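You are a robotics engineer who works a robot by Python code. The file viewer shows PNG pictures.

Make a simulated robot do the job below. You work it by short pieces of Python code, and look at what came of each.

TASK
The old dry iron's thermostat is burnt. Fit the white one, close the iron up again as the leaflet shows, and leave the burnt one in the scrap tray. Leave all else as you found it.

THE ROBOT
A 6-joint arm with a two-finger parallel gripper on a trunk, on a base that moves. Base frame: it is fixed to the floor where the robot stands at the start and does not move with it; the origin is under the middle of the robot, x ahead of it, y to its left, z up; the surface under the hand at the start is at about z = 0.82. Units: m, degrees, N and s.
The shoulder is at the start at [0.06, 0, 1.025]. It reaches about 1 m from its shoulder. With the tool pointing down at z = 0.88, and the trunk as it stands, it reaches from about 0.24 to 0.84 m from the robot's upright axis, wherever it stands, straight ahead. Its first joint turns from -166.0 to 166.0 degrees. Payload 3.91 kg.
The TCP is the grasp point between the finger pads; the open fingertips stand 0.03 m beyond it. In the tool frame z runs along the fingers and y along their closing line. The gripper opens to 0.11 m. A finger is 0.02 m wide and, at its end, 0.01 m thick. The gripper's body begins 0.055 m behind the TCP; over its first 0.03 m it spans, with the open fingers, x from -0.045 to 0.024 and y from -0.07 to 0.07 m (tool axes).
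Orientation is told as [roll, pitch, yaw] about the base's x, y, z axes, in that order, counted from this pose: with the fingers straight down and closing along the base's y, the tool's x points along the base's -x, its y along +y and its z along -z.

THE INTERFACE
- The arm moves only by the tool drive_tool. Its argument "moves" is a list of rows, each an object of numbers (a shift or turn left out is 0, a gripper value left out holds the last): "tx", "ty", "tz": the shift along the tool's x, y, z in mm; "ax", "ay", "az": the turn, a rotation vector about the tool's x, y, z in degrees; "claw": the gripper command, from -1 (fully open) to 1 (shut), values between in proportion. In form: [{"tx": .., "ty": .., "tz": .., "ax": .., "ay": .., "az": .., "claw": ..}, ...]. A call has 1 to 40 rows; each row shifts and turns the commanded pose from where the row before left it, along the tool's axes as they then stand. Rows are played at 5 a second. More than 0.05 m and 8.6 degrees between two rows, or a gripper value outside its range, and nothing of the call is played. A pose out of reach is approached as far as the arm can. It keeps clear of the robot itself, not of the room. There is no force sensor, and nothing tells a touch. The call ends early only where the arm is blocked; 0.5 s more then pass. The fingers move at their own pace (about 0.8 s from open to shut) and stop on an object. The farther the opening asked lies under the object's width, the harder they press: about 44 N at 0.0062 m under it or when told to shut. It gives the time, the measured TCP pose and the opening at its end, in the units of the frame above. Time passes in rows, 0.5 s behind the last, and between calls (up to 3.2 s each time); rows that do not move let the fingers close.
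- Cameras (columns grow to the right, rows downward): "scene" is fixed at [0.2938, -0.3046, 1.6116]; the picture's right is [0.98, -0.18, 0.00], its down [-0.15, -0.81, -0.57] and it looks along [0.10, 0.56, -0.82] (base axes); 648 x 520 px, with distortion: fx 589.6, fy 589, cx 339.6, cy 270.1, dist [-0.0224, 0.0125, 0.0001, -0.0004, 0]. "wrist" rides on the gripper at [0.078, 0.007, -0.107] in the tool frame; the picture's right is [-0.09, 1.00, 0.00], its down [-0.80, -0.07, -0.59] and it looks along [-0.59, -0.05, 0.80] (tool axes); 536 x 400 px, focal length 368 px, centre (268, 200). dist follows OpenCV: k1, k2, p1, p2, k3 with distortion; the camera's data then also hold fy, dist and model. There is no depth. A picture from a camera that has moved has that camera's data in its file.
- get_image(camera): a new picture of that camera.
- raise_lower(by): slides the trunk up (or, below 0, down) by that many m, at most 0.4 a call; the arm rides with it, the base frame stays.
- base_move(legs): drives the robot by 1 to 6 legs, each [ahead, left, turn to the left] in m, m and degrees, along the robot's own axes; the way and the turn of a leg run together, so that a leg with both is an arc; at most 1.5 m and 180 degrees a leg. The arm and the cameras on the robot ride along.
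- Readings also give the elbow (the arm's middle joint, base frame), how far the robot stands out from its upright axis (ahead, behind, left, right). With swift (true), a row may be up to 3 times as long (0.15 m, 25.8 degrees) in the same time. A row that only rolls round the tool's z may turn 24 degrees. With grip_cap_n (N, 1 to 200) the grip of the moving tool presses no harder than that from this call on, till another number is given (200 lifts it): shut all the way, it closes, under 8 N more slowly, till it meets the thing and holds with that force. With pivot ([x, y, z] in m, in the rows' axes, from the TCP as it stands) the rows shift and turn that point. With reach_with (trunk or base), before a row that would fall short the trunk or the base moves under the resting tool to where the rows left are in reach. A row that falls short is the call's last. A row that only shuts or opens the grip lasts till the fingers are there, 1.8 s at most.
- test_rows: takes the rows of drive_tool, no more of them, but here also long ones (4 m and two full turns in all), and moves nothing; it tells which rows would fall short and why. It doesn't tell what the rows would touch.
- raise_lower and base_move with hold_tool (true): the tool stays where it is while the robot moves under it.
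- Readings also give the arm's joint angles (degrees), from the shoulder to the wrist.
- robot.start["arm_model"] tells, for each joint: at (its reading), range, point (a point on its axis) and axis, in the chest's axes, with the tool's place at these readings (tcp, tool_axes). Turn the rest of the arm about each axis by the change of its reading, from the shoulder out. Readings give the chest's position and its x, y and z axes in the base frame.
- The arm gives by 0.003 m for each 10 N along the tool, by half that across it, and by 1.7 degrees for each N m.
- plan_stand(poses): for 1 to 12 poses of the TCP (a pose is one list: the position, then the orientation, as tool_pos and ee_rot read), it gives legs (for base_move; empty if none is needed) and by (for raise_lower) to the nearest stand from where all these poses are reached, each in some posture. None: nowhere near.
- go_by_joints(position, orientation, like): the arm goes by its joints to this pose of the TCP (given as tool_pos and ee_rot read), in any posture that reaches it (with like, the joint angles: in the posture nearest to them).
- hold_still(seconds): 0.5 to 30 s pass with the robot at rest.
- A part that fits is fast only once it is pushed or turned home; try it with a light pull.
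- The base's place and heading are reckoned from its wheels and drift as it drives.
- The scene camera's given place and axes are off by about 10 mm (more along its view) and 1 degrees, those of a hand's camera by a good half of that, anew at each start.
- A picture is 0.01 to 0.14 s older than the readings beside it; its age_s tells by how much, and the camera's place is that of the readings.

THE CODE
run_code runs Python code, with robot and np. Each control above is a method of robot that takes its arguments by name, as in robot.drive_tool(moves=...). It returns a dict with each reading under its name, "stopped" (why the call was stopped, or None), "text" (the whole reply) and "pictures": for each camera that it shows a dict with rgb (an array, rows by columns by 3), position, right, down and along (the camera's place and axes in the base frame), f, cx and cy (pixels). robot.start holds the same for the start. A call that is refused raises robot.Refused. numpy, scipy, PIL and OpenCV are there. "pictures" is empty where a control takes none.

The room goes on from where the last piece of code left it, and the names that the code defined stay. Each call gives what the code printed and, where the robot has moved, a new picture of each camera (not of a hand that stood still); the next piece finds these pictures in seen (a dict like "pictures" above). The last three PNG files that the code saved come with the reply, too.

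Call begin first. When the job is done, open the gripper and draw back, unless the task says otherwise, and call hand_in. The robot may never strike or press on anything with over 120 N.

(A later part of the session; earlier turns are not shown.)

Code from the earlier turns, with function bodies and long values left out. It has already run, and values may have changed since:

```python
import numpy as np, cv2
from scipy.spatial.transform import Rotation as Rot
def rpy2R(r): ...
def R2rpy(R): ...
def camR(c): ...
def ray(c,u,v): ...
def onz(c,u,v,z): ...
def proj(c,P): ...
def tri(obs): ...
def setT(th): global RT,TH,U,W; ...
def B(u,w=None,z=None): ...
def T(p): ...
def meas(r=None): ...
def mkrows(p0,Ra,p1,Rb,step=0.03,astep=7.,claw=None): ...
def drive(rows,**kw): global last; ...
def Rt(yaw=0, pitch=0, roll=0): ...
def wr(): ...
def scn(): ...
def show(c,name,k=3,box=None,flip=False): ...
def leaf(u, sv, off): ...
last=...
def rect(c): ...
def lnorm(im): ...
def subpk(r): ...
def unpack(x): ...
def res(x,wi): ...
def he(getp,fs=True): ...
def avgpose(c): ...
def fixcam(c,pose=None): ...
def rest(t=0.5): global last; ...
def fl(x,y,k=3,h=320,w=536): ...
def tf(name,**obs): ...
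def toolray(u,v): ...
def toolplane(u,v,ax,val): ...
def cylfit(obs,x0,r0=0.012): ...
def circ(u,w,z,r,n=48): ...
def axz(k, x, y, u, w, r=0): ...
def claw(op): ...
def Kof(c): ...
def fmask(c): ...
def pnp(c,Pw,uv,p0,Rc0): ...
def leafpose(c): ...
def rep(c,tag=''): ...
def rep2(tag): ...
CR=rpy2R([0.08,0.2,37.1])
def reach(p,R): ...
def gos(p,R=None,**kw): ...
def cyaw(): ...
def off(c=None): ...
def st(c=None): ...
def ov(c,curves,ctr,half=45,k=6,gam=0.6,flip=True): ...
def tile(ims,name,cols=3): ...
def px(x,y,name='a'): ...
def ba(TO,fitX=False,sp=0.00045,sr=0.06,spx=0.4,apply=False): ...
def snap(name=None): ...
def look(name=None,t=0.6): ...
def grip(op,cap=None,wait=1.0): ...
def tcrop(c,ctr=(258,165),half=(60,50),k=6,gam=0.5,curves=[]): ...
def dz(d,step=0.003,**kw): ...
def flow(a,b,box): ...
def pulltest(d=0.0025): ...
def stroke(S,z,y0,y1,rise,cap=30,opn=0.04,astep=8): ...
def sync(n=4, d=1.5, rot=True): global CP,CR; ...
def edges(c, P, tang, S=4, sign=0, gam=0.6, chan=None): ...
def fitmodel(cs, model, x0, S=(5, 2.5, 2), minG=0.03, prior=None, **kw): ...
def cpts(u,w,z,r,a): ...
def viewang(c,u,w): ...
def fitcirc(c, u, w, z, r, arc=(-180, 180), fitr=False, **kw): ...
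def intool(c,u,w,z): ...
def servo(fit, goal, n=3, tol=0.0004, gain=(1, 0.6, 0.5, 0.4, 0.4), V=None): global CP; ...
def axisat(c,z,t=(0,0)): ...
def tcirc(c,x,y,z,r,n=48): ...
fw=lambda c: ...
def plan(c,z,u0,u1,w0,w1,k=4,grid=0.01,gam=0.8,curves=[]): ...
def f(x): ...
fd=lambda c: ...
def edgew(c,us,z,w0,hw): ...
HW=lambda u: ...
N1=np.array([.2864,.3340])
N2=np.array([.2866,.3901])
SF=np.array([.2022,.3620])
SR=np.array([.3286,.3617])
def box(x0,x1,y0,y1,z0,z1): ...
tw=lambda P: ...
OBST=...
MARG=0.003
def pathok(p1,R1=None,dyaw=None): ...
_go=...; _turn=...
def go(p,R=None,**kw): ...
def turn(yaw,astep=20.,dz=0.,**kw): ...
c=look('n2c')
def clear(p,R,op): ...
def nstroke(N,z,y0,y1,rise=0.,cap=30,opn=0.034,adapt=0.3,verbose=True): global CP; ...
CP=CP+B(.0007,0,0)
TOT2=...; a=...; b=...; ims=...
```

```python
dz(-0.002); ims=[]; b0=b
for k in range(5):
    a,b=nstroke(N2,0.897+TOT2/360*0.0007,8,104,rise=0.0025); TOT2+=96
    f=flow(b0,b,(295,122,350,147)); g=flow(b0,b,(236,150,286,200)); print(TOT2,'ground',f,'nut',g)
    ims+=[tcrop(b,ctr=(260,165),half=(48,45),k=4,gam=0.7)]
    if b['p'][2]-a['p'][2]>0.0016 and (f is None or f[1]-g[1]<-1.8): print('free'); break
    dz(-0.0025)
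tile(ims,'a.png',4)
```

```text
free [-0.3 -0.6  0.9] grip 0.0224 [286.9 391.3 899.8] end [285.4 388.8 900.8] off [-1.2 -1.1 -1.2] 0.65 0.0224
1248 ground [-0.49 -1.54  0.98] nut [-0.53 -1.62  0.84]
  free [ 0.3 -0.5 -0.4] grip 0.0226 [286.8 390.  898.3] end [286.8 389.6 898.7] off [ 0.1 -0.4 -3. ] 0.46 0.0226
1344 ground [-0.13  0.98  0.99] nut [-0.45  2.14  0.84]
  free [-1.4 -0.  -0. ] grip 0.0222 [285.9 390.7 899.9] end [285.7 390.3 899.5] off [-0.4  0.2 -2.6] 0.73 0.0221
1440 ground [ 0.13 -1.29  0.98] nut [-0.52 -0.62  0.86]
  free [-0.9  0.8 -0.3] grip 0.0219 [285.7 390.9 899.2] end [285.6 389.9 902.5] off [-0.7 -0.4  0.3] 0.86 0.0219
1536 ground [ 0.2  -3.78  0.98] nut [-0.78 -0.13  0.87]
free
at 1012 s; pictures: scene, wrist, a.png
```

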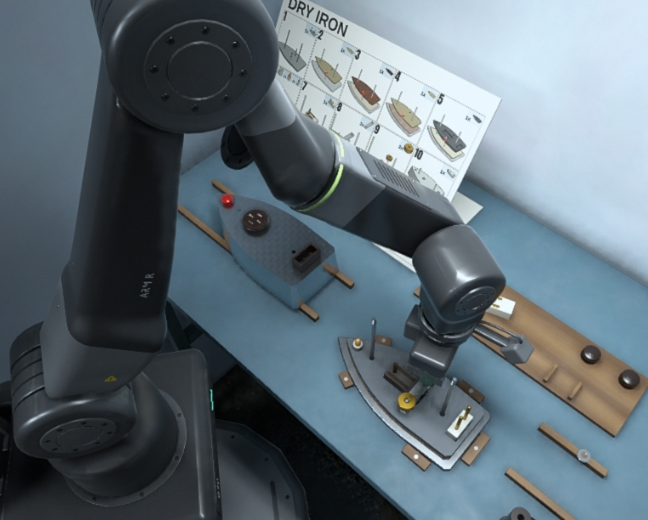

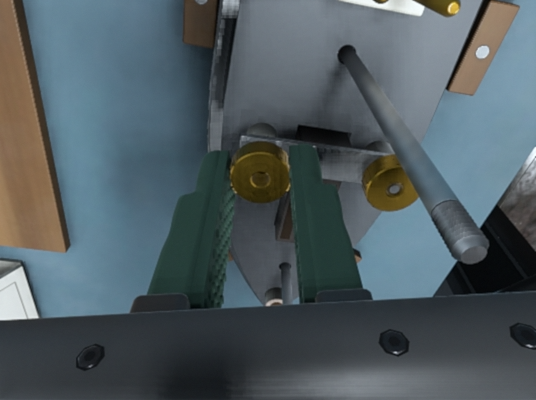

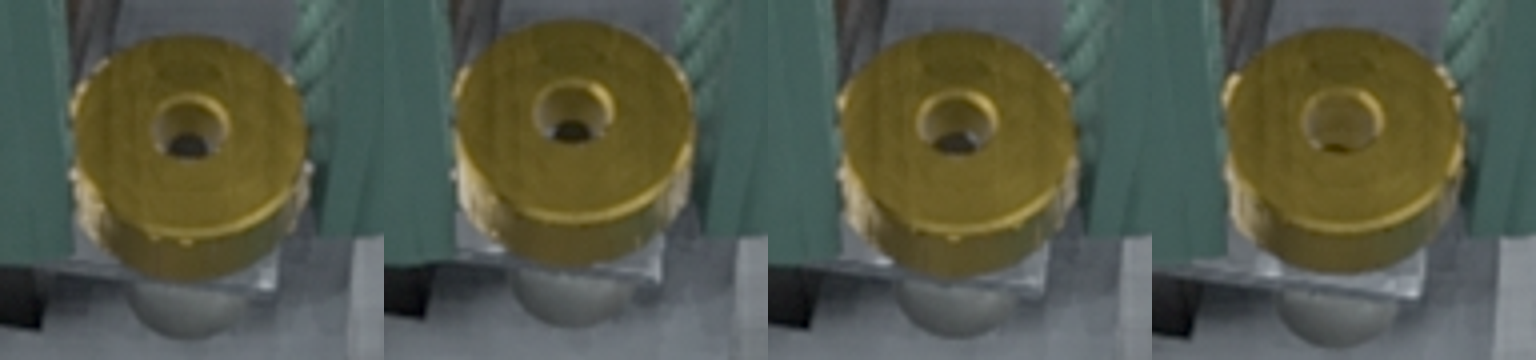

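```python
dz(0.012,step=0.002); V=[look('n2_up1')]; dz(0.02,step=0.004); V.append(look('n2_up2'))
gos(np.r_[CP[:2],1.0],step=0.015); gos(B(0.36,0.52,1.0)); turn(0); gos(B(0.375,0.585,0.90),step=0.015); gos(B(0.375,0.585,0.878),step=0.004); sync(3); gos(B(0.375,0.585,0.868),Rt(0),step=0.003); V.append(look())
for z in (0.863,0.861,0.8595):
    gos(np.r_[CP[:2],z],step=0.0015); c=look()
    if off(c)[0][2]>1.5: break
V.append(c); tile([tcrop(x,ctr=(260,150),half=(48,60),k=4,gam=0.7) for x in V],'a.png',4)
```

```text
t 1013.8 cmd [286.3 390.3 914.2] yaw 104.0 off [ 0.6  0.7 -0.5] [-0.18  0.09  0.59] open 0.0219 J6 -131.9 
t 1015.8 cmd [286.3 390.3 934.2] yaw 104.0 off [-0.2 -0.6 -0.5] [-0.14  0.1   0.57] open 0.0219 J6 -131.9 
  sync [-0.4  0.9  1. ] sd [0.2 0.4 0.1] [-0.01 -0.42  0.83]
t 1029.2 cmd [375. 585. 868.] yaw -0.0 off [-0.8 -0.3  0.4] [0.26 0.   0.37] open 0.0219 J6 -26.7 
t 1031.0 cmd [375. 585. 863.] yaw -0.0 off [-1.2 -0.3 -1.8] [ 0.22 -0.02  0.4 ] open 0.0219 J6 -26.7 
t 1032.2 cmd [375. 585. 861.] yaw -0.0 off [ 0.7 -0.3 -0.5] [ 0.31 -0.07  0.34] open 0.0219 J6 -26.8 
t 1033.2 cmd [375.  585.  859.5] yaw -0.0 off [ 0.1 -0.3  1.3] [ 0.3  -0.    0.35] open 0.0219 J6 -26.8
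at 1033 s; pictures: scene, wrist, a.png
```

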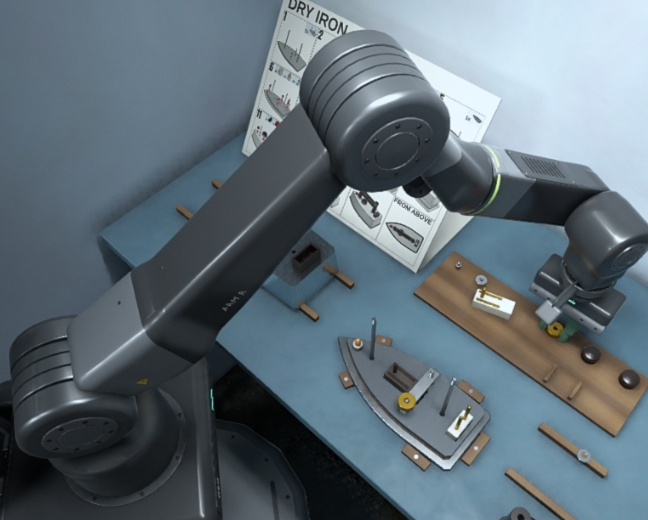

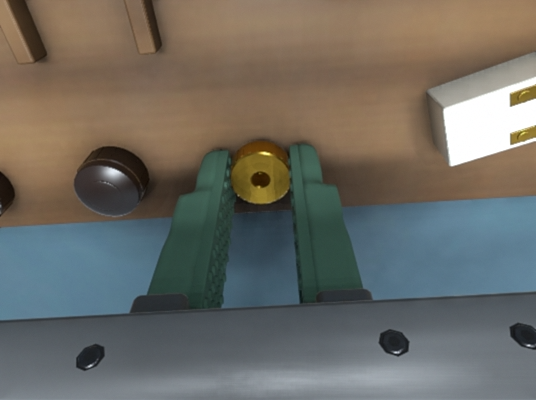

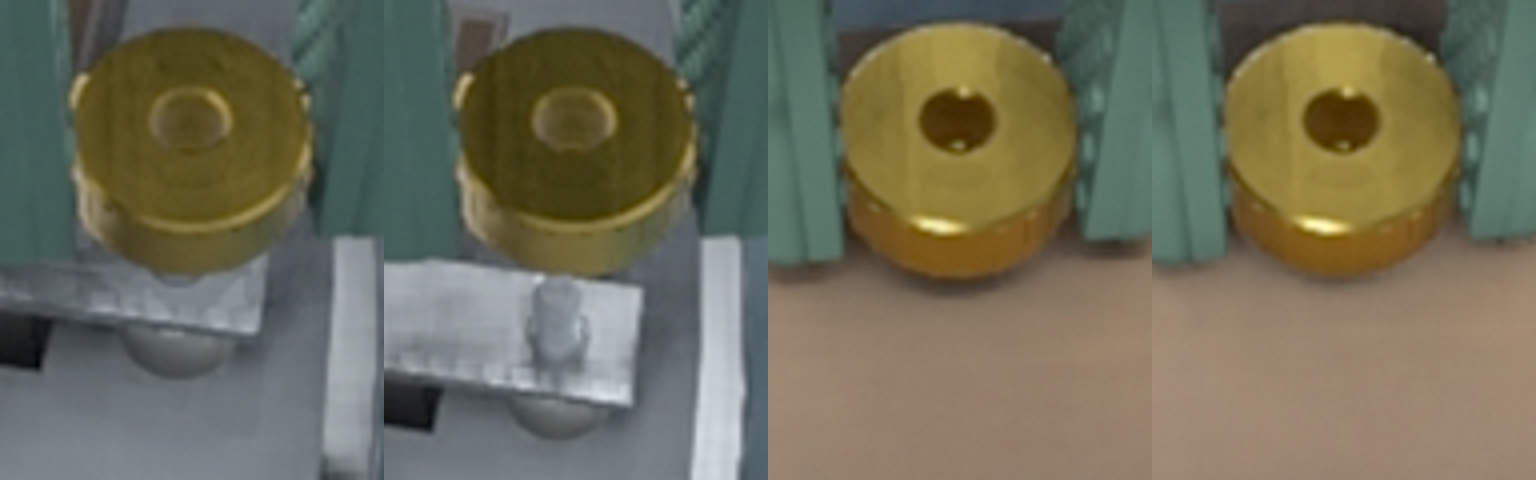

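```python
grip(0.036,30,1.0); dz(0.03,step=0.006); c=look('n2_board'); print(fitcirc(c,.375,.585,.840,.0115,arc=(-80,80)))
gos(B(0.36,0.52,1.0)); turn(90); grip(0.034,30,0.6); gos(B(*N1,1.0)); gos(B(*N1,0.94),step=0.015); gos(B(*N1,0.925),step=0.005); sync(3); gos(B(*N1,0.915),Rt(90),step=0.004); a=look('n1a')
print(last['text'].split('\n')[6]); turn(136); b=look('n1b')
for x in (a,b): print(fitcirc(x,*N1,.8755,.0115,arc=(-70,70)))
tile([ov(x,[circ(*N1,.8755,.0115),circ(*N1,.8645,.0118)],B(*N1,.868),50,5,0.8) for x in (a,b)],'a.png')
```

```text
t 1036.9 cmd [375.  585.  889.5] yaw -0.0 off [ 0.1 -0.1 -1.8] [ 0.26 -0.03  0.33] open 0.036 J6 -26.8 
(array([0.3753, 0.5853]), (32, 0.17))
  sync [ 1.2 -0.2 -1.8] sd [0.1 0.7 0.8] [-0.11  0.09  0.29]
t 1050.8 cmd [286.4 334.  915. ] yaw 90.0 off [-0.5  0.4 -0.7] [-0.12  0.15  0.23] open 0.0341 J6 -121.5 
trunk travel left (down, up): [-0.44, 0.1]
t 1052.5 cmd [286.4 334.  915. ] yaw 136.0 off [-0.6  1.   0.6] [ 0.11 -0.02 -0.21] open 0.0341 J6 -166.9 
(array([0.2859, 0.3339]), (28, 0.26))
(array([0.2862, 0.3346]), (28, 0.12))
at 1053 s; pictures: scene, wrist, a.png
```

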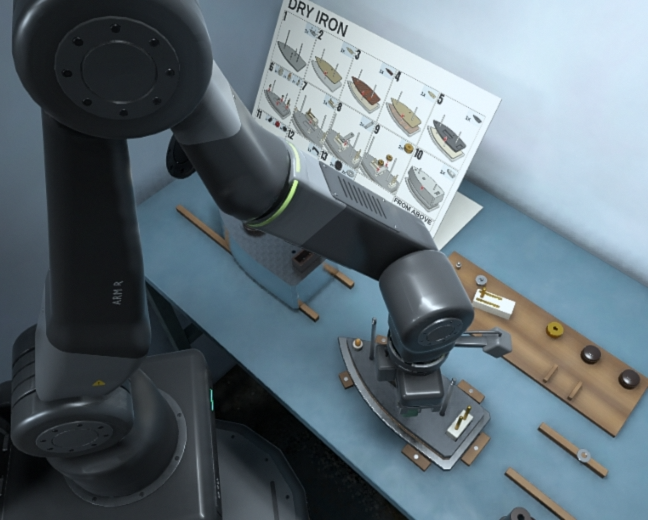

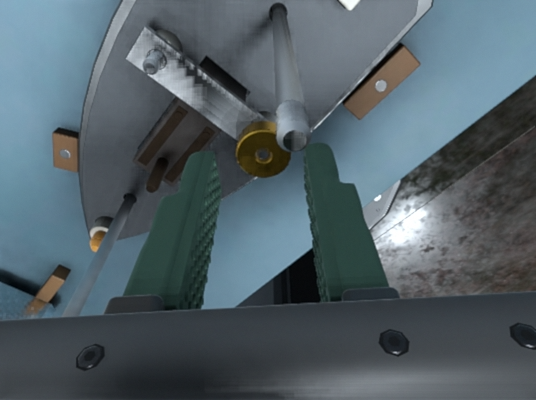

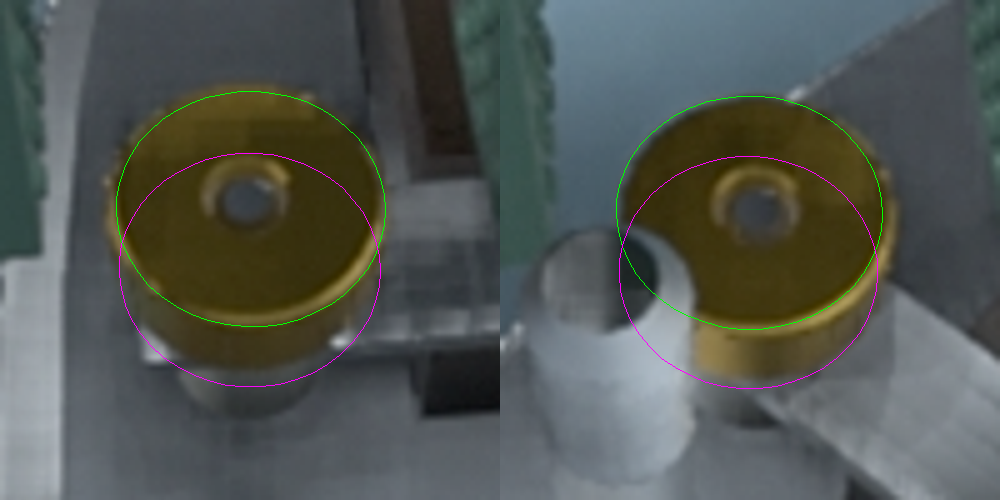

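```python
N1=np.array([.2861,.3340]); turn(100); gos(B(*N1,0.897),step=0.003); ims=[]; TOT1=0
for k in range(11):
    a,b=nstroke(N1,0.897+TOT1/360*0.0007,73,137); TOT1+=64
    if k%3==0 or k==10: ims+=[tcrop(a,ctr=(260,165),half=(48,45),k=3,gam=0.7)]
print(TOT1); tile(ims,'a.png',5)
```

```text
free [-1.6  0.4  1.3] grip 0.0219 [284.7 333.3 897.5] end [286.  333.3 897.6] off [ 0.4 -0.9  0.2] -0.11 0.0219
  free [ 0.2  0.7 -0.3] grip 0.0217 [286.7 333.9 896.9] end [287.1 334.4 896.9] off [ 0.9  0.2 -0.1] 0.28 0.0218
  free [-1.1  0.1  0.1] grip 0.0219 [285.3 334.9 897.2] end [285.5 332.4 896.8] off [-0.3 -1.6 -0.4] 0.3 0.0219
  free [-1.  -0.5 -0.6] grip 0.0221 [287.3 334.3 896.7] end [286.6 333.7 896.8] off [ 0.8 -0.1 -0.4] 0.26 0.022
  free [ 0.1 -0.1  0.4] grip 0.0222 [287.2 334.1 898. ] end [286.4 334.4 898.8] off [0.3 0.4 1.2] 0.12 0.0224
  free [1.4 1.  0. ] grip 0.0224 [286.  333.5 897.9] end [286.3 333.5 898.3] off [-0.2 -0.8  0.7] 0.25 0.0224
  free [0.2 0.2 0.6] grip 0.0227 [286.5 333.8 898.4] end [286.3 334.  898.3] off [ 0.2 -0.   0.4] 0.31 0.0227
  free [-0.2 -0.3 -1.2] grip 0.0227 [286.  334.1 896.5] end [286.9 333.8 897.8] off [ 0.8 -0.1  0.3] 0.22 0.0227
  free [-0.1  0.9 -0.3] grip 0.0226 [285.3 334.3 898.2] end [286.6 333.7 898.2] off [ 0.5 -0.5  0.3] 0.36 0.0226
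  free [-0.3 -0.3 -0.7] grip 0.0221 [285.5 333.5 897.1] end [285.7 334.  897.8] off [-0.4  0.1 -0.1] 0.26 0.0221
  free [-0.3  0.5  1.2] grip 0.022 [285.3 333.6 898.4] end [286.3 333.2 898.4] off [ 0.3 -0.9 -0.2] 0.26 0.022
704
at 1140 s; pictures: scene, wrist, a.png
```

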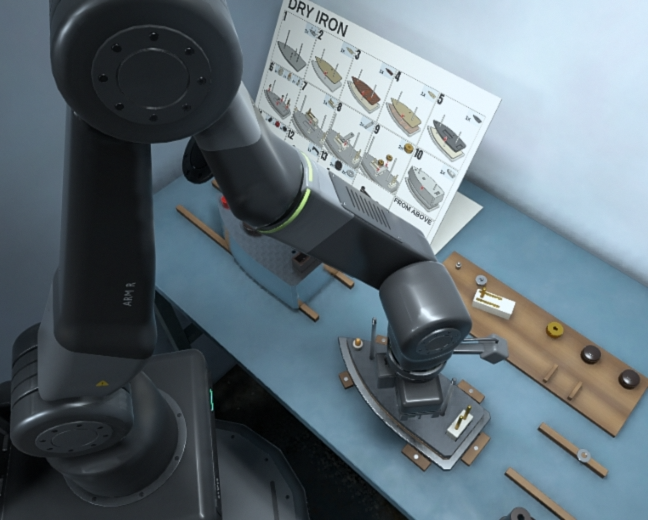

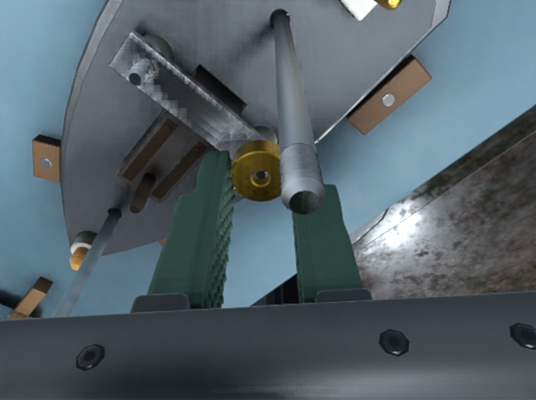

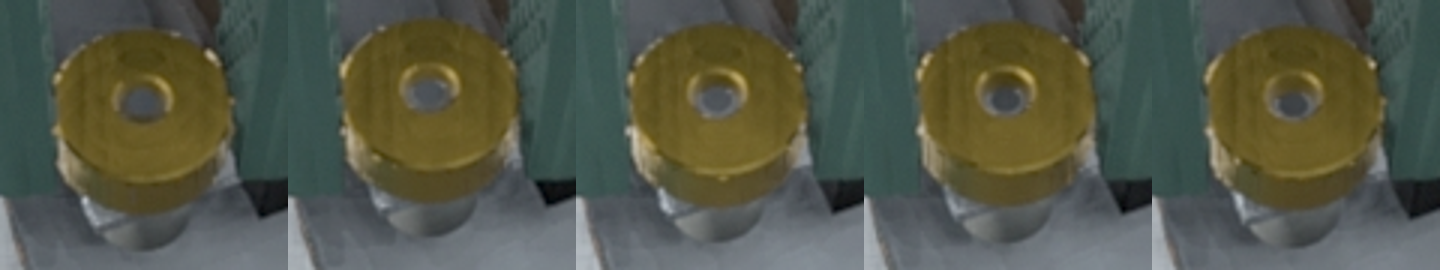

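```python
ims=[]
for k in range(11):
    a,b=nstroke(N1,0.897+TOT1/360*0.0007,73,137,verbose=k%3==0); TOT1+=64
b0=b; ims+=[tcrop(b,ctr=(260,165),half=(48,45),k=4,gam=0.7)]
for k in range(4):
    a,b=nstroke(N1,0.897+TOT1/360*0.0007,73,137,rise=0.0025); TOT1+=64
    f=flow(b0,b,(195,55,250,115)); g=flow(b0,b,(236,150,276,200)); print(TOT1,'ground',f,'nut',g)
    ims+=[tcrop(b,ctr=(260,165),half=(48,45),k=4,gam=0.7)]
    if b['p'][2]-a['p'][2]>0.0016 and (f is None or f[1]-g[1]<-1.0): print('free'); break
    dz(-0.0025)
tile(ims,'a.png',4)
```

```text
free [-1.4 -0.5 -1.4] grip 0.0222 [284.5 333.6 897.2] end [286.2 332.7 897.2] off [ 0.5 -1.2 -0.7] 0.4 0.0222
  free [ 0.3 -0.2 -0.2] grip 0.0227 [286.7 333.9 899.3] end [286.4 333.7 899.7] off [ 0.2 -0.3  1.1] 0.57 0.0227
  free [-0.1 -0.3  1.6] grip 0.022 [286.3 334.4 901.3] end [286.3 333.6 901.1] off [ 0.3 -0.3  1.5] 0.4 0.0219
  free [-0.6 -1.   0.8] grip 0.0221 [285.8 334.6 899.5] end [286.9 333.8 899.7] off [ 1.   0.1 -0.1] 0.3 0.0221
  free [-0.2 -0.8 -0.1] grip 0.0226 [285.1 333.9 900.3] end [285.7 333.2 902.2] off [-0.3 -0.6  0. ] 0.44 0.0226
1472 ground [ 2.14 -4.03  0.96] nut [-0.03 -2.59  0.93]
free
at 1235 s; pictures: scene, wrist, a.png
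```

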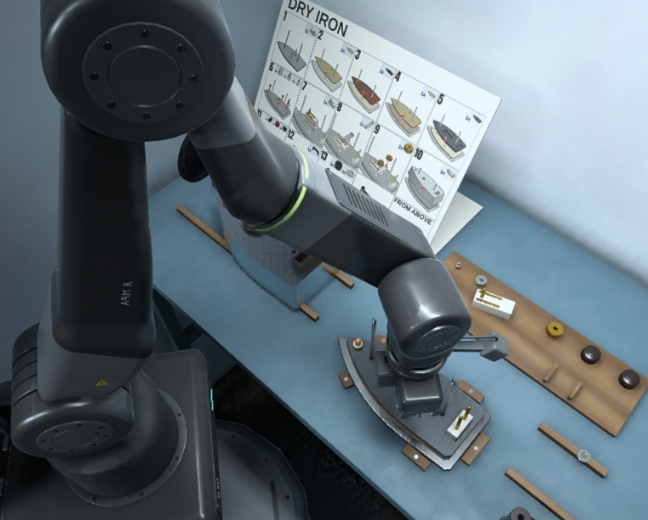

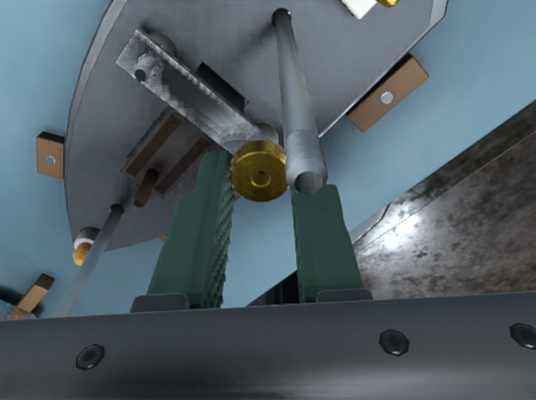

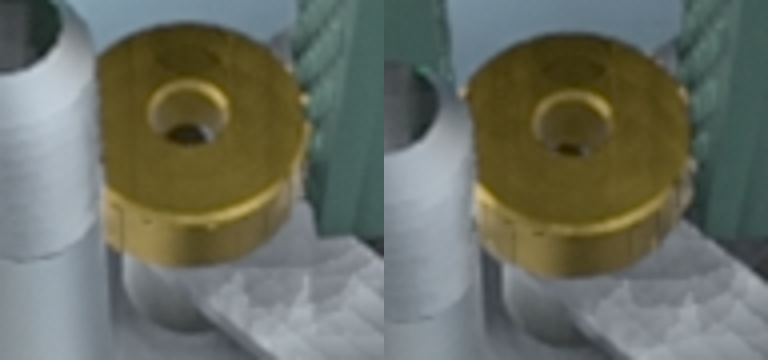

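```python
dz(0.003,step=0.001); c=look(); assert off(c)[0][2]>-1.8
dz(0.012,step=0.002); V=[look('n1_up1')]; assert off(V[0])[0][2]>-2.5
dz(0.02,step=0.004); V.append(look('n1_up2'))
gos(np.r_[CP[:2],1.0],step=0.015); gos(B(0.35,0.50,1.0)); turn(0); gos(B(0.345,0.530,0.90),step=0.015); gos(B(0.345,0.530,0.878),step=0.004); sync(3); gos(B(0.345,0.530,0.868),Rt(0),step=0.003); V.append(look())
for z in (0.8625,0.861,0.8595):
    gos(np.r_[CP[:2],z],step=0.0015); c=look()
    if off(c)[0][2]>1.2: break
V.append(c); tile([tcrop(x,ctr=(260,150),half=(48,60),k=4,gam=0.7) for x in V],'a.png',4)
```

```text
t 1235.8 cmd [286.  333.8 905.2] yaw 137.0 off [-1.  -0.2 -0.8] [-0.09 -0.06  0.47] open 0.0226 J6 -168.4 
t 1238.5 cmd [286.  333.8 917.2] yaw 137.0 off [0.2 0.2 0. ] [ 0.08 -0.01  0.46] open 0.0226 J6 -168.7 
t 1240.6 cmd [286.  333.8 937.2] yaw 137.0 off [-0.2  0.4 -0.6] [ 0.09 -0.    0.48] open 0.0226 J6 -168.7 
  sync [-1.7  1.1  0.6] sd [0.6 0.4 0.5] [-0.22 -0.06  0.54]
t 1253.8 cmd [345. 530. 868.] yaw -0.0 off [ 0.8  0.5 -0.6] [ 0.22  0.33 -0.02] open 0.0226 J6 -26.5 
t 1255.6 cmd [345.  530.  862.5] yaw -0.0 off [-0.   1.1  0.9] [0.23 0.32 0.03] open 0.0226 J6 -26.5 
t 1256.5 cmd [345. 530. 861.] yaw -0.0 off [0.1 0.5 2.2] [0.32 0.27 0.  ] open 0.0226 J6 -26.5
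at 1257 s; pictures: scene, wrist, a.png
```

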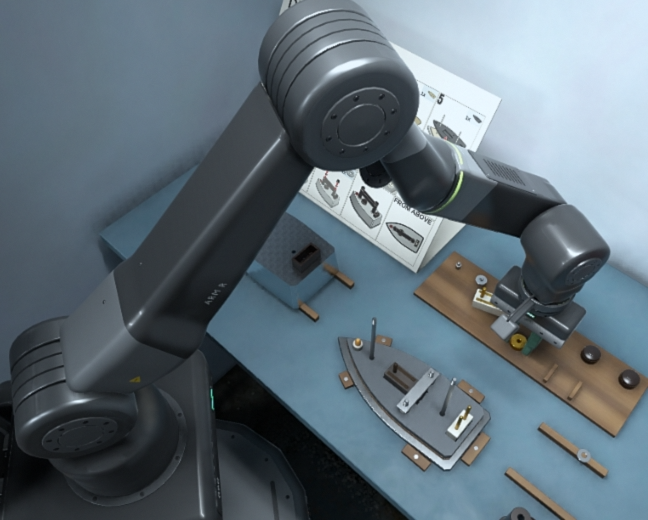

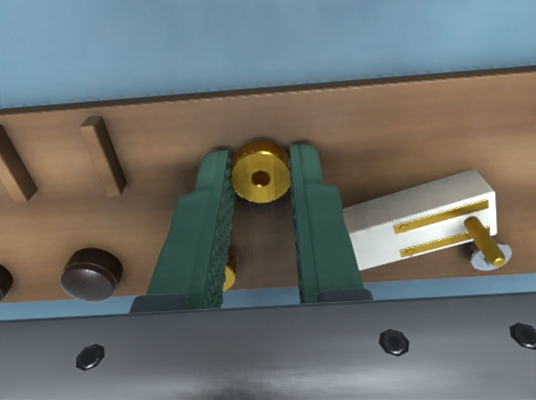

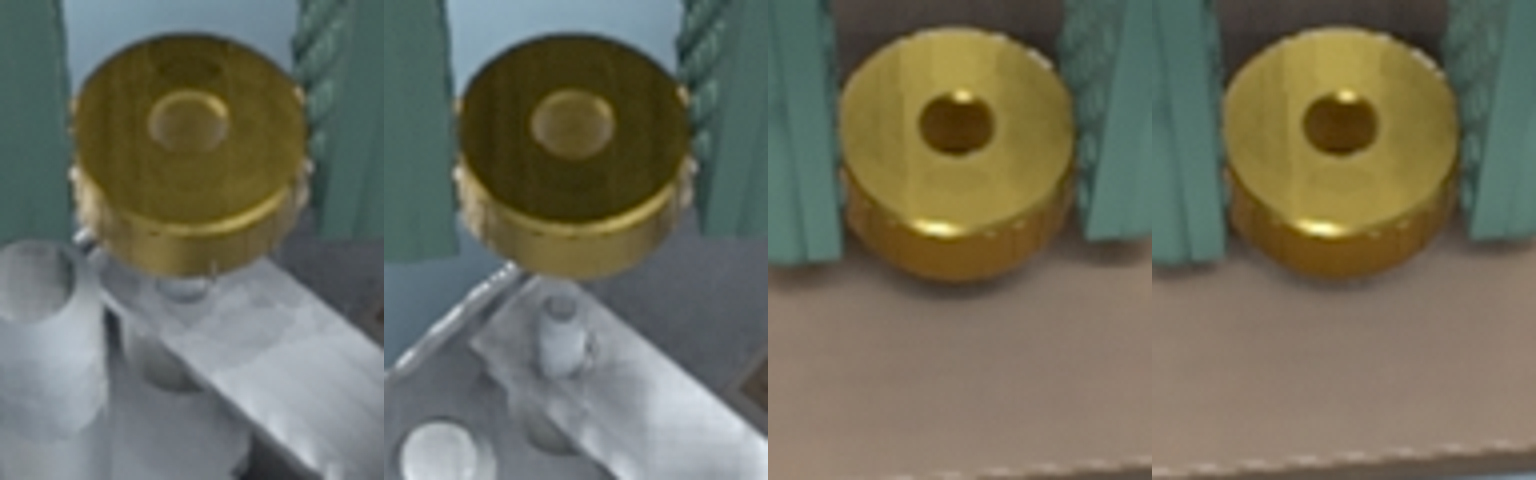

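```python
dz(0.001); grip(0.036,30,1.0); dz(0.03,step=0.006); c=look('n1_board'); print(fitcirc(c,.345,.531,.840,.0115,arc=(-80,80)))
gos(B(0.42,0.53,0.90)); grip(0.085,30,0.8); r1=look('ribs')
gos(B(0.38,0.48,1.0)); gos(B(0.2865,0.345,1.0)); s0=look('strap0'); turn(90); gos(B(0.2865,0.362,1.0)); gos(B(0.2865,0.362,0.93),step=0.012); sync(3); gos(B(0.2865,0.362,0.915),Rt(90),step=0.004); s1=look('strap90')
tile([plan(s1,.8635,.265,.31,.315,.41,9,0.005,0.7),plan(s0,.8635,.265,.31,.315,.41,9,0.005,0.7),plan(r1,.836,.385,.455,.50,.56,9,0.005)],'a.png',3)
```

```text
t 1260.6 cmd [345. 530. 892.] yaw -0.0 off [ 0.3 -1.8 -0.6] [0.11 0.29 0.02] open 0.0364 J6 -26.5 
(array([0.3456, 0.5311]), (32, 0.21))
t 1264.2 cmd [420. 530. 900.] yaw -0.0 off [-4.1 -1.  -0.2] [0.36 0.02 0.03] open 0.0855 J6 -32.4 
t 1267.7 cmd [ 286.5  345.  1000. ] yaw -0.0 off [-0.7 -1.5 -0.5] [0.33 0.05 0.08] open 0.0855 J6 -30.7 
  sync [ 0.8 -1.6 -1.6] sd [0.4 0.5 0.4] [0.24 0.02 0.16]
t 1276.6 cmd [286.5 362.  915. ] yaw 90.0 off [ 0.7  0.4 -0.2] [ 0.25 -0.03  0.17] open 0.0855 J6 -119.4
at 1277 s; pictures: scene, wrist, a.png
```

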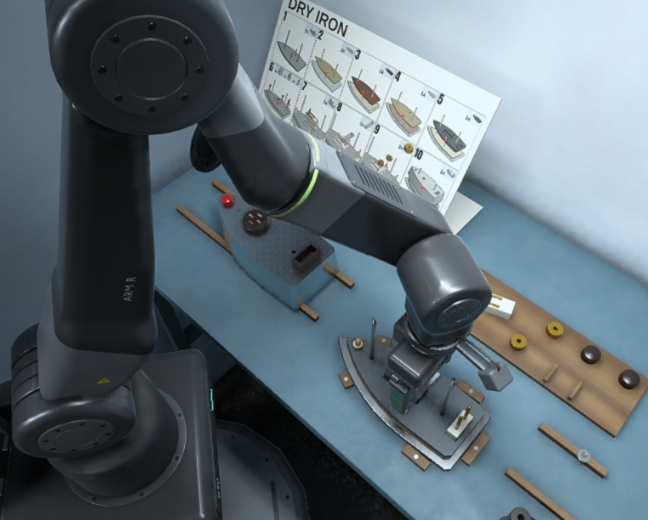

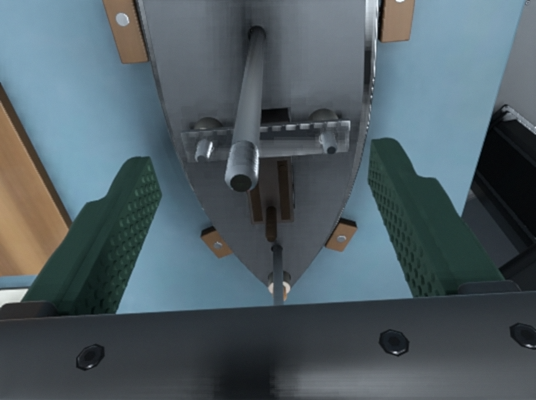

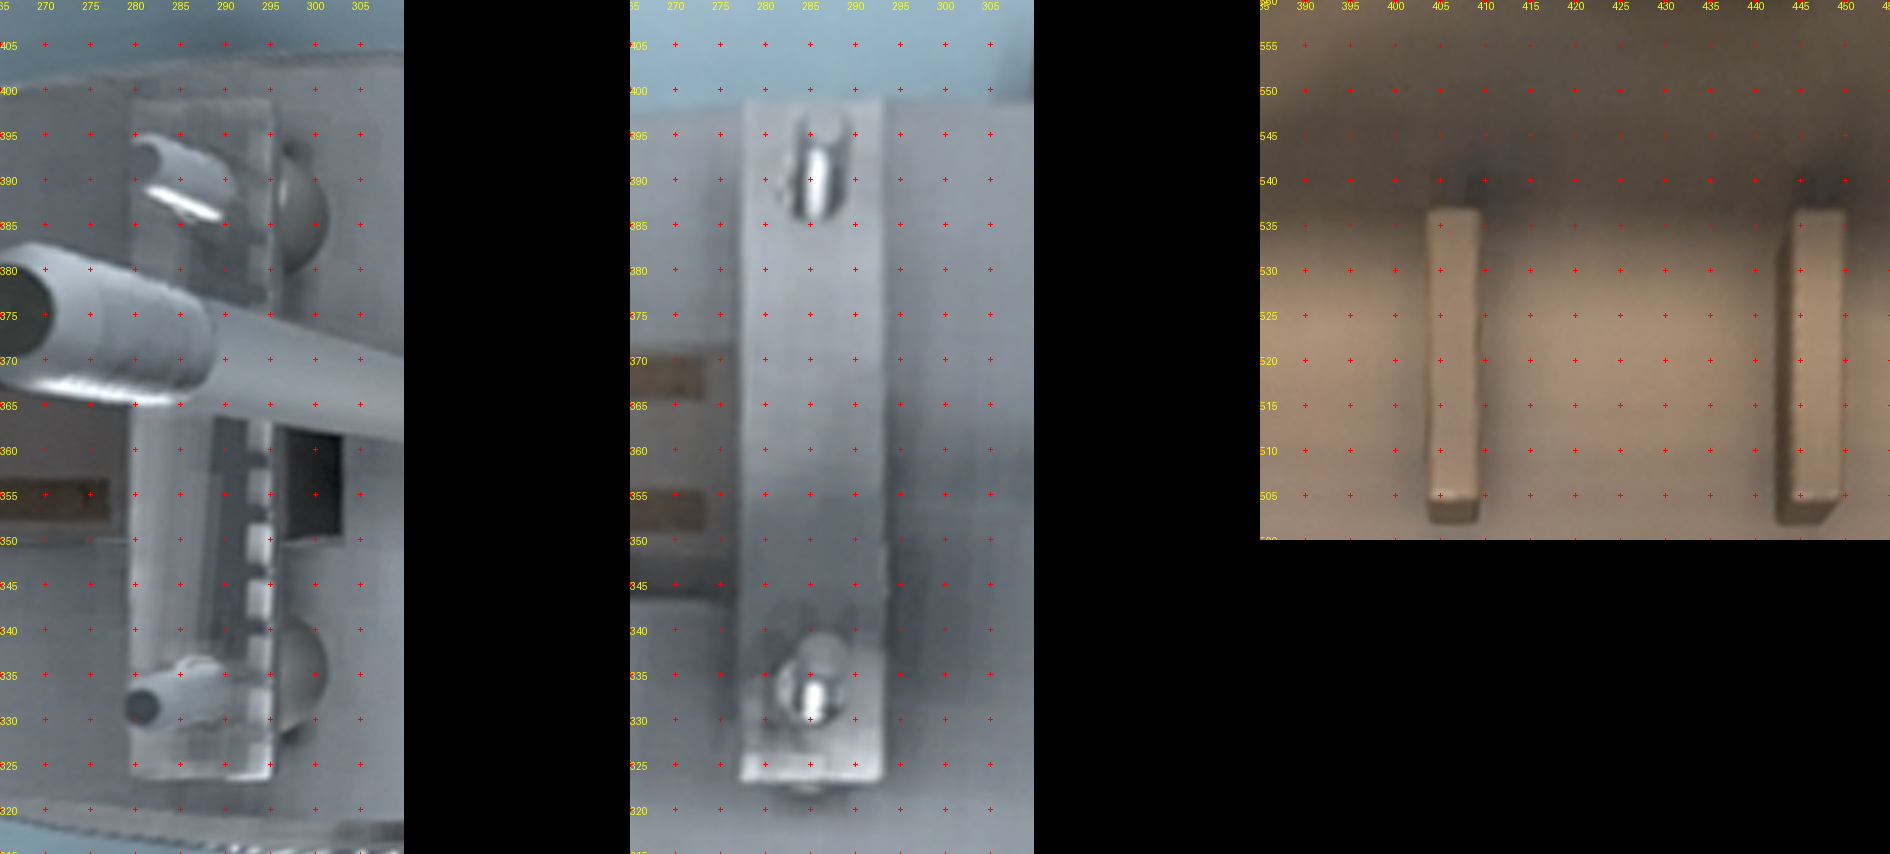

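```python
gos(B(0.2853,0.3610,0.8878),step=0.003); V=[look()]
print(grip(0,15,1.5)); V.append(look('strap_grip')); dz(0.006,step=0.0012); V.append(look('strap_6'))
tile([ov(x,[],(262,165),(130,45),5,0.7) for x in V],'a.png',1)
```

```text
t 1279.5 cmd [285.3 361.  887.8] yaw 90.0 off [-0.4  1.2  0.3] [0.24 0.03 0.16] open 0.0855 J6 -119.4 
0.0758
t 1282.8 cmd [285.3 361.  887.8] yaw 90.0 off [-0.2  1.6  0.1] [ 0.1   0.1  -0.01] open 0.0758 J6 -119.4 
t 1284.7 cmd [285.3 361.  893.8] yaw 90.0 off [ 0.3  1.1 -0.2] [0.03 0.05 0.02] open 0.0758 J6 -119.1
at 1285 s; pictures: scene, wrist, a.png
```

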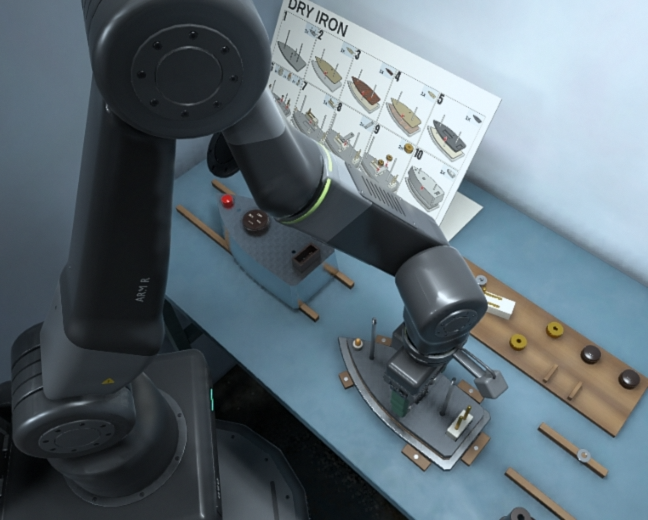

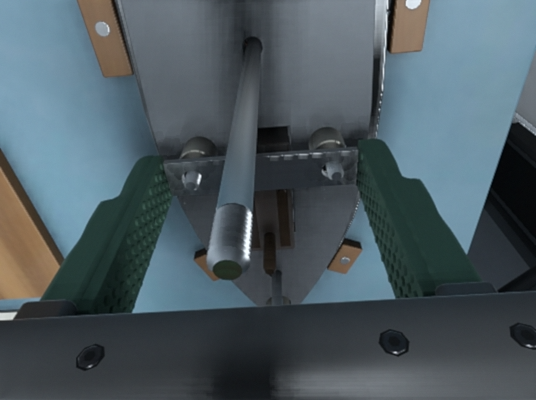

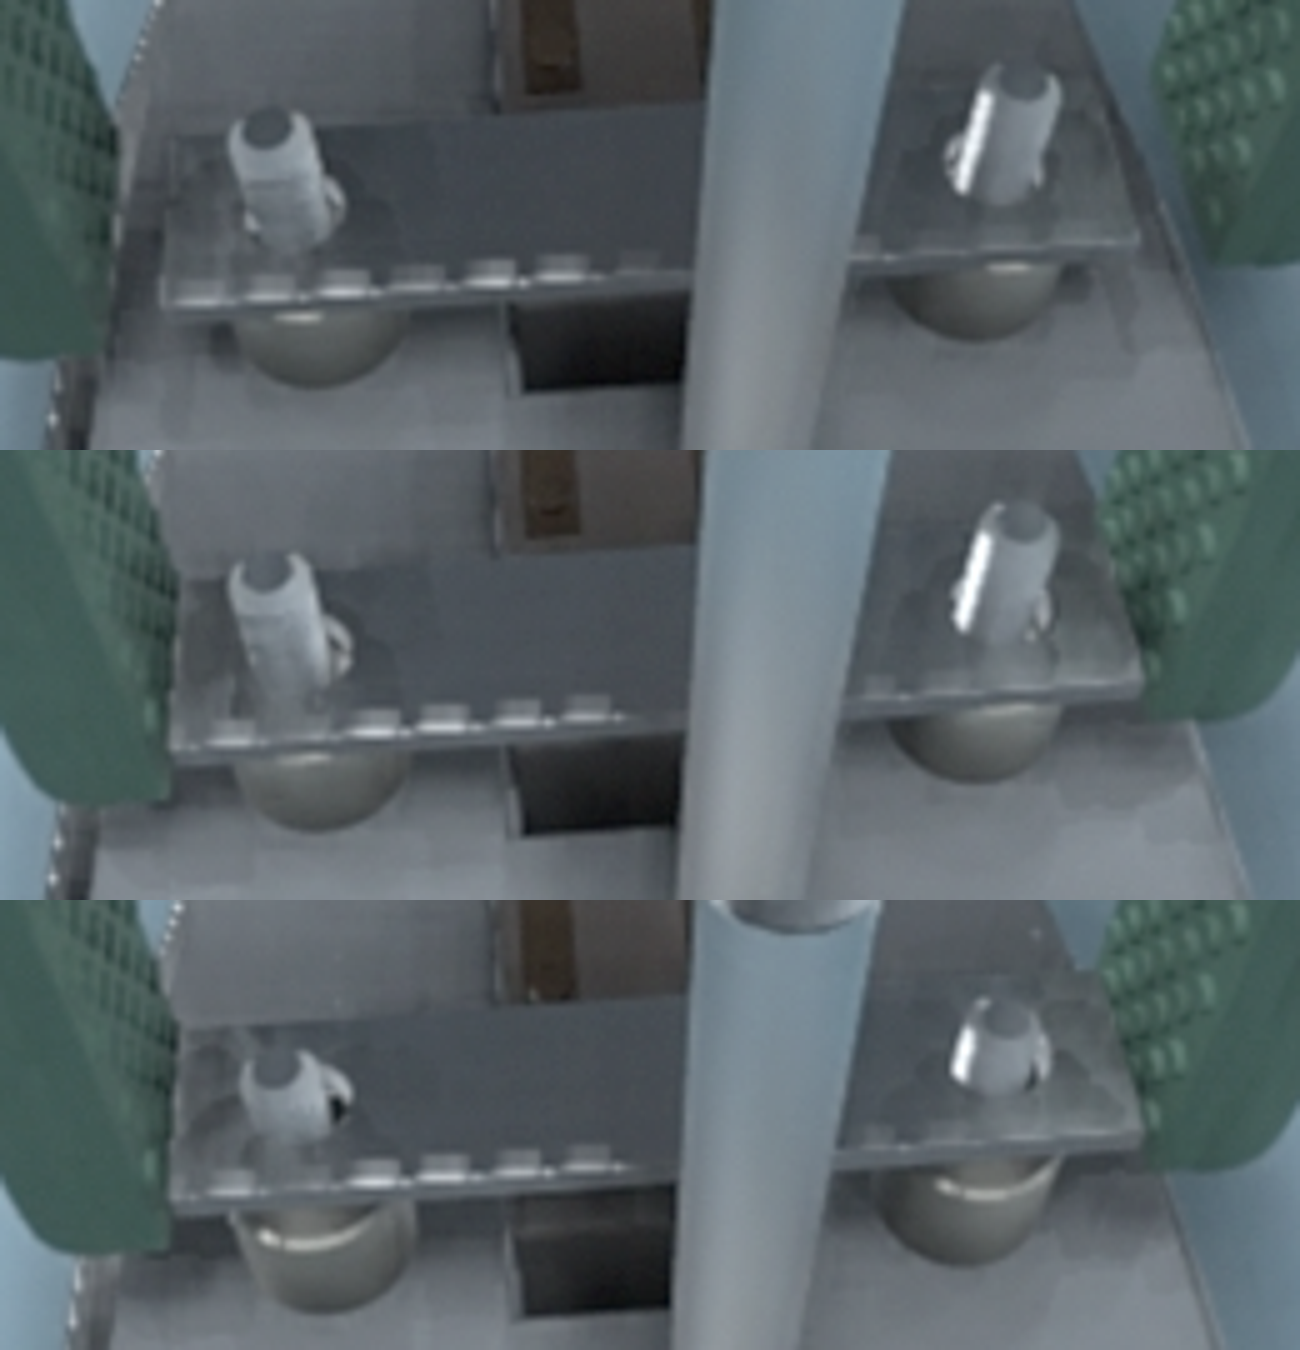

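```python
gos(CP+B(0,-0.0005,0.012),step=0.002); V=[look('strap_18')]; dz(0.012,step=0.004); V.append(look('strap_30'))
gos(np.r_[CP[:2],1.0],step=0.012); gos(B(0.40,0.48,1.0),step=0.02); turn(0,astep=15); gos(B(0.4267,0.521,0.90),step=0.015); gos(B(0.4267,0.521,0.882),step=0.004); sync(3); gos(B(0.4267,0.521,0.873),Rt(0),step=0.003); V.append(look('strap_ribs'))
tile([ov(x,[],(262,155),(130,50),5,0.7) for x in V],'a.png',1)
```

```text
t 1286.9 cmd [285.3 360.5 905.8] yaw 90.0 off [ 1.2  1.4 -1.6] [0.05 0.12 0.1 ] open 0.0758 J6 -119.6 
t 1288.5 cmd [285.3 360.5 917.8] yaw 90.0 off [-0.2  1.1  1.6] [0.06 0.14 0.11] open 0.0758 J6 -119.4 
  sync [-0.   1.6  0.2] sd [0.5 1.  0.9] [ 0.03 -0.01  0.2 ]
t 1302.7 cmd [426.7 521.  873. ] yaw -0.0 off [-1.2 -1.4 -0.6] [0.01 0.04 0.18] open 0.0758 J6 -33.4
at 1303 s; pictures: scene, wrist, a.png
```

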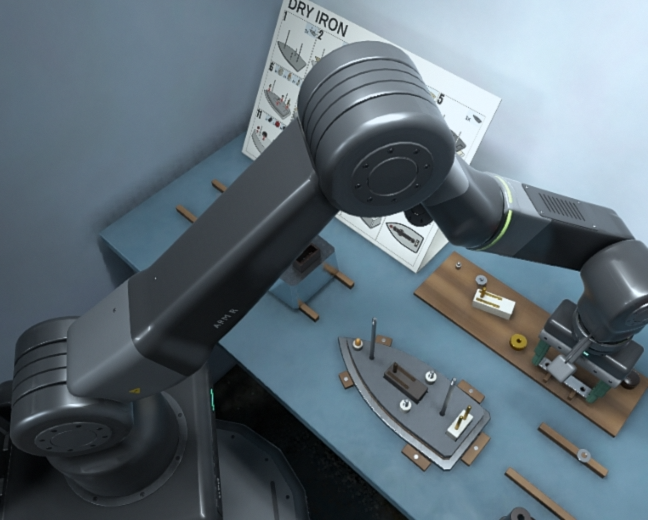

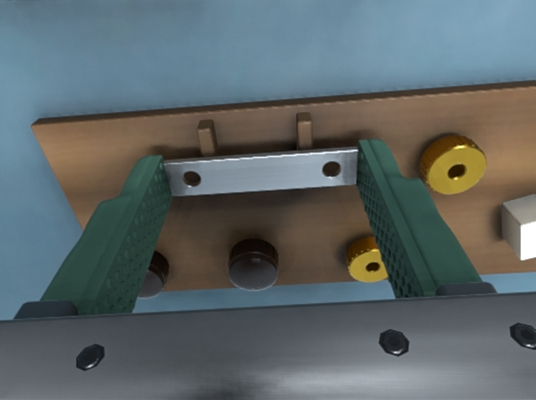

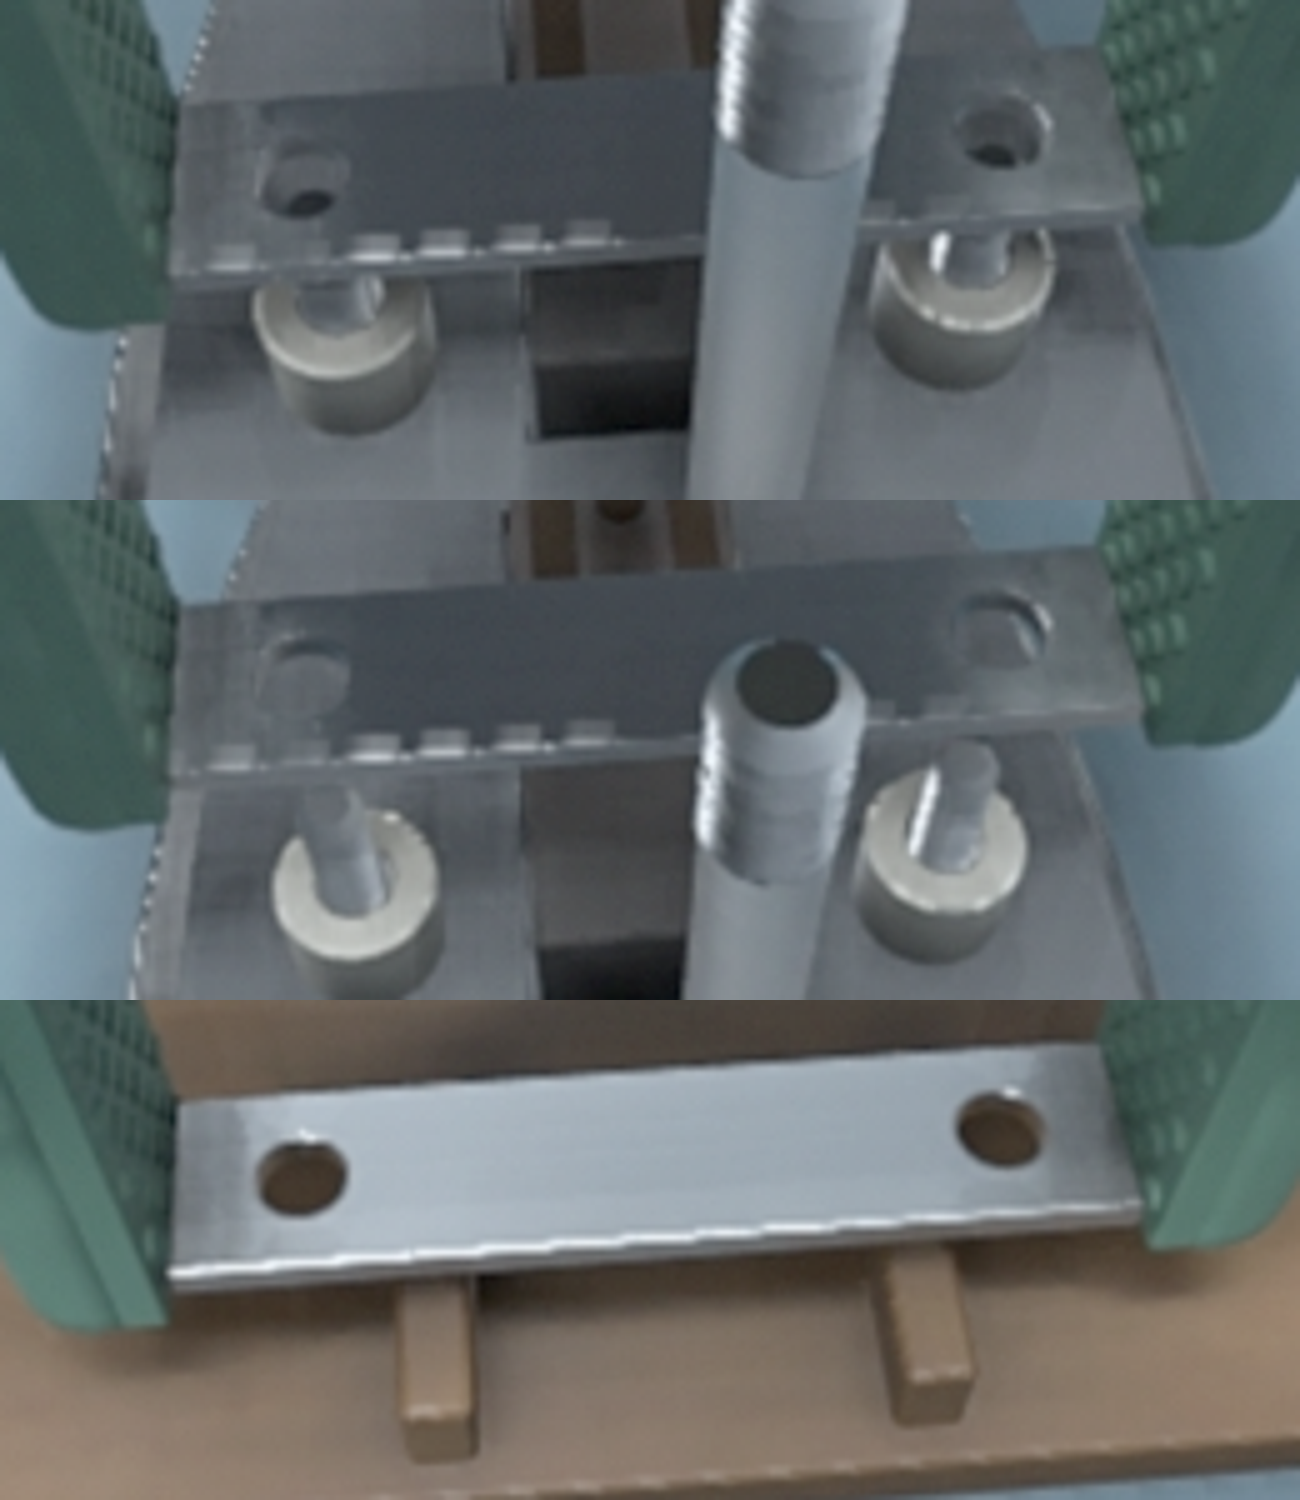

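```python
a=V[-1]
for z in (0.868,0.866,0.8645,0.863):
    gos(np.r_[CP[:2],z],step=0.0015); c=look(); f=flow(a,c,(180,160,345,195)); print(f)
    if off(c)[0][2]>1.3 or f[1]>0.6: break
grip(0.087,15,1.2); b=look(); print(flow(c,b,(180,160,345,195))); dz(0.03,step=0.005); d=look('strap_parked')
tile([ov(x,[],(262,155),(130,50),4,0.7) for x in (c,b,d)],'a.png',1)
```

```text
t 1304.4 cmd [426.7 521.  868. ] yaw -0.0 off [-1.8 -0.5  1. ] [0.04 0.01 0.18] open 0.0758 J6 -33.4 
[0.   0.04 1.  ]
t 1305.6 cmd [426.7 521.  866. ] yaw -0.0 off [-1.8 -1.5  0.4] [ 0.1 -0.1  0.2] open 0.0758 J6 -33.5 
[0.03 0.07 1.  ]
t 1306.6 cmd [426.7 521.  864.5] yaw -0.0 off [-1.8 -1.5  1.9] [ 0.1 -0.1  0.2] open 0.0758 J6 -33.5 
[0.03 0.08 1.  ]
t 1309.3 cmd [426.7 521.  864.5] yaw -0.0 off [-1.9 -1.  -1.1] [ 0.02 -0.09  0.21] open 0.0868 J6 -33.4 
[-0.67  3.86  0.97]
t 1311.5 cmd [426.7 521.  894.5] yaw -0.0 off [-0.3 -1.  -1. ] [ 0.06 -0.1   0.17] open 0.0868 J6 -33.6
at 1312 s; pictures: scene, wrist, a.png
```

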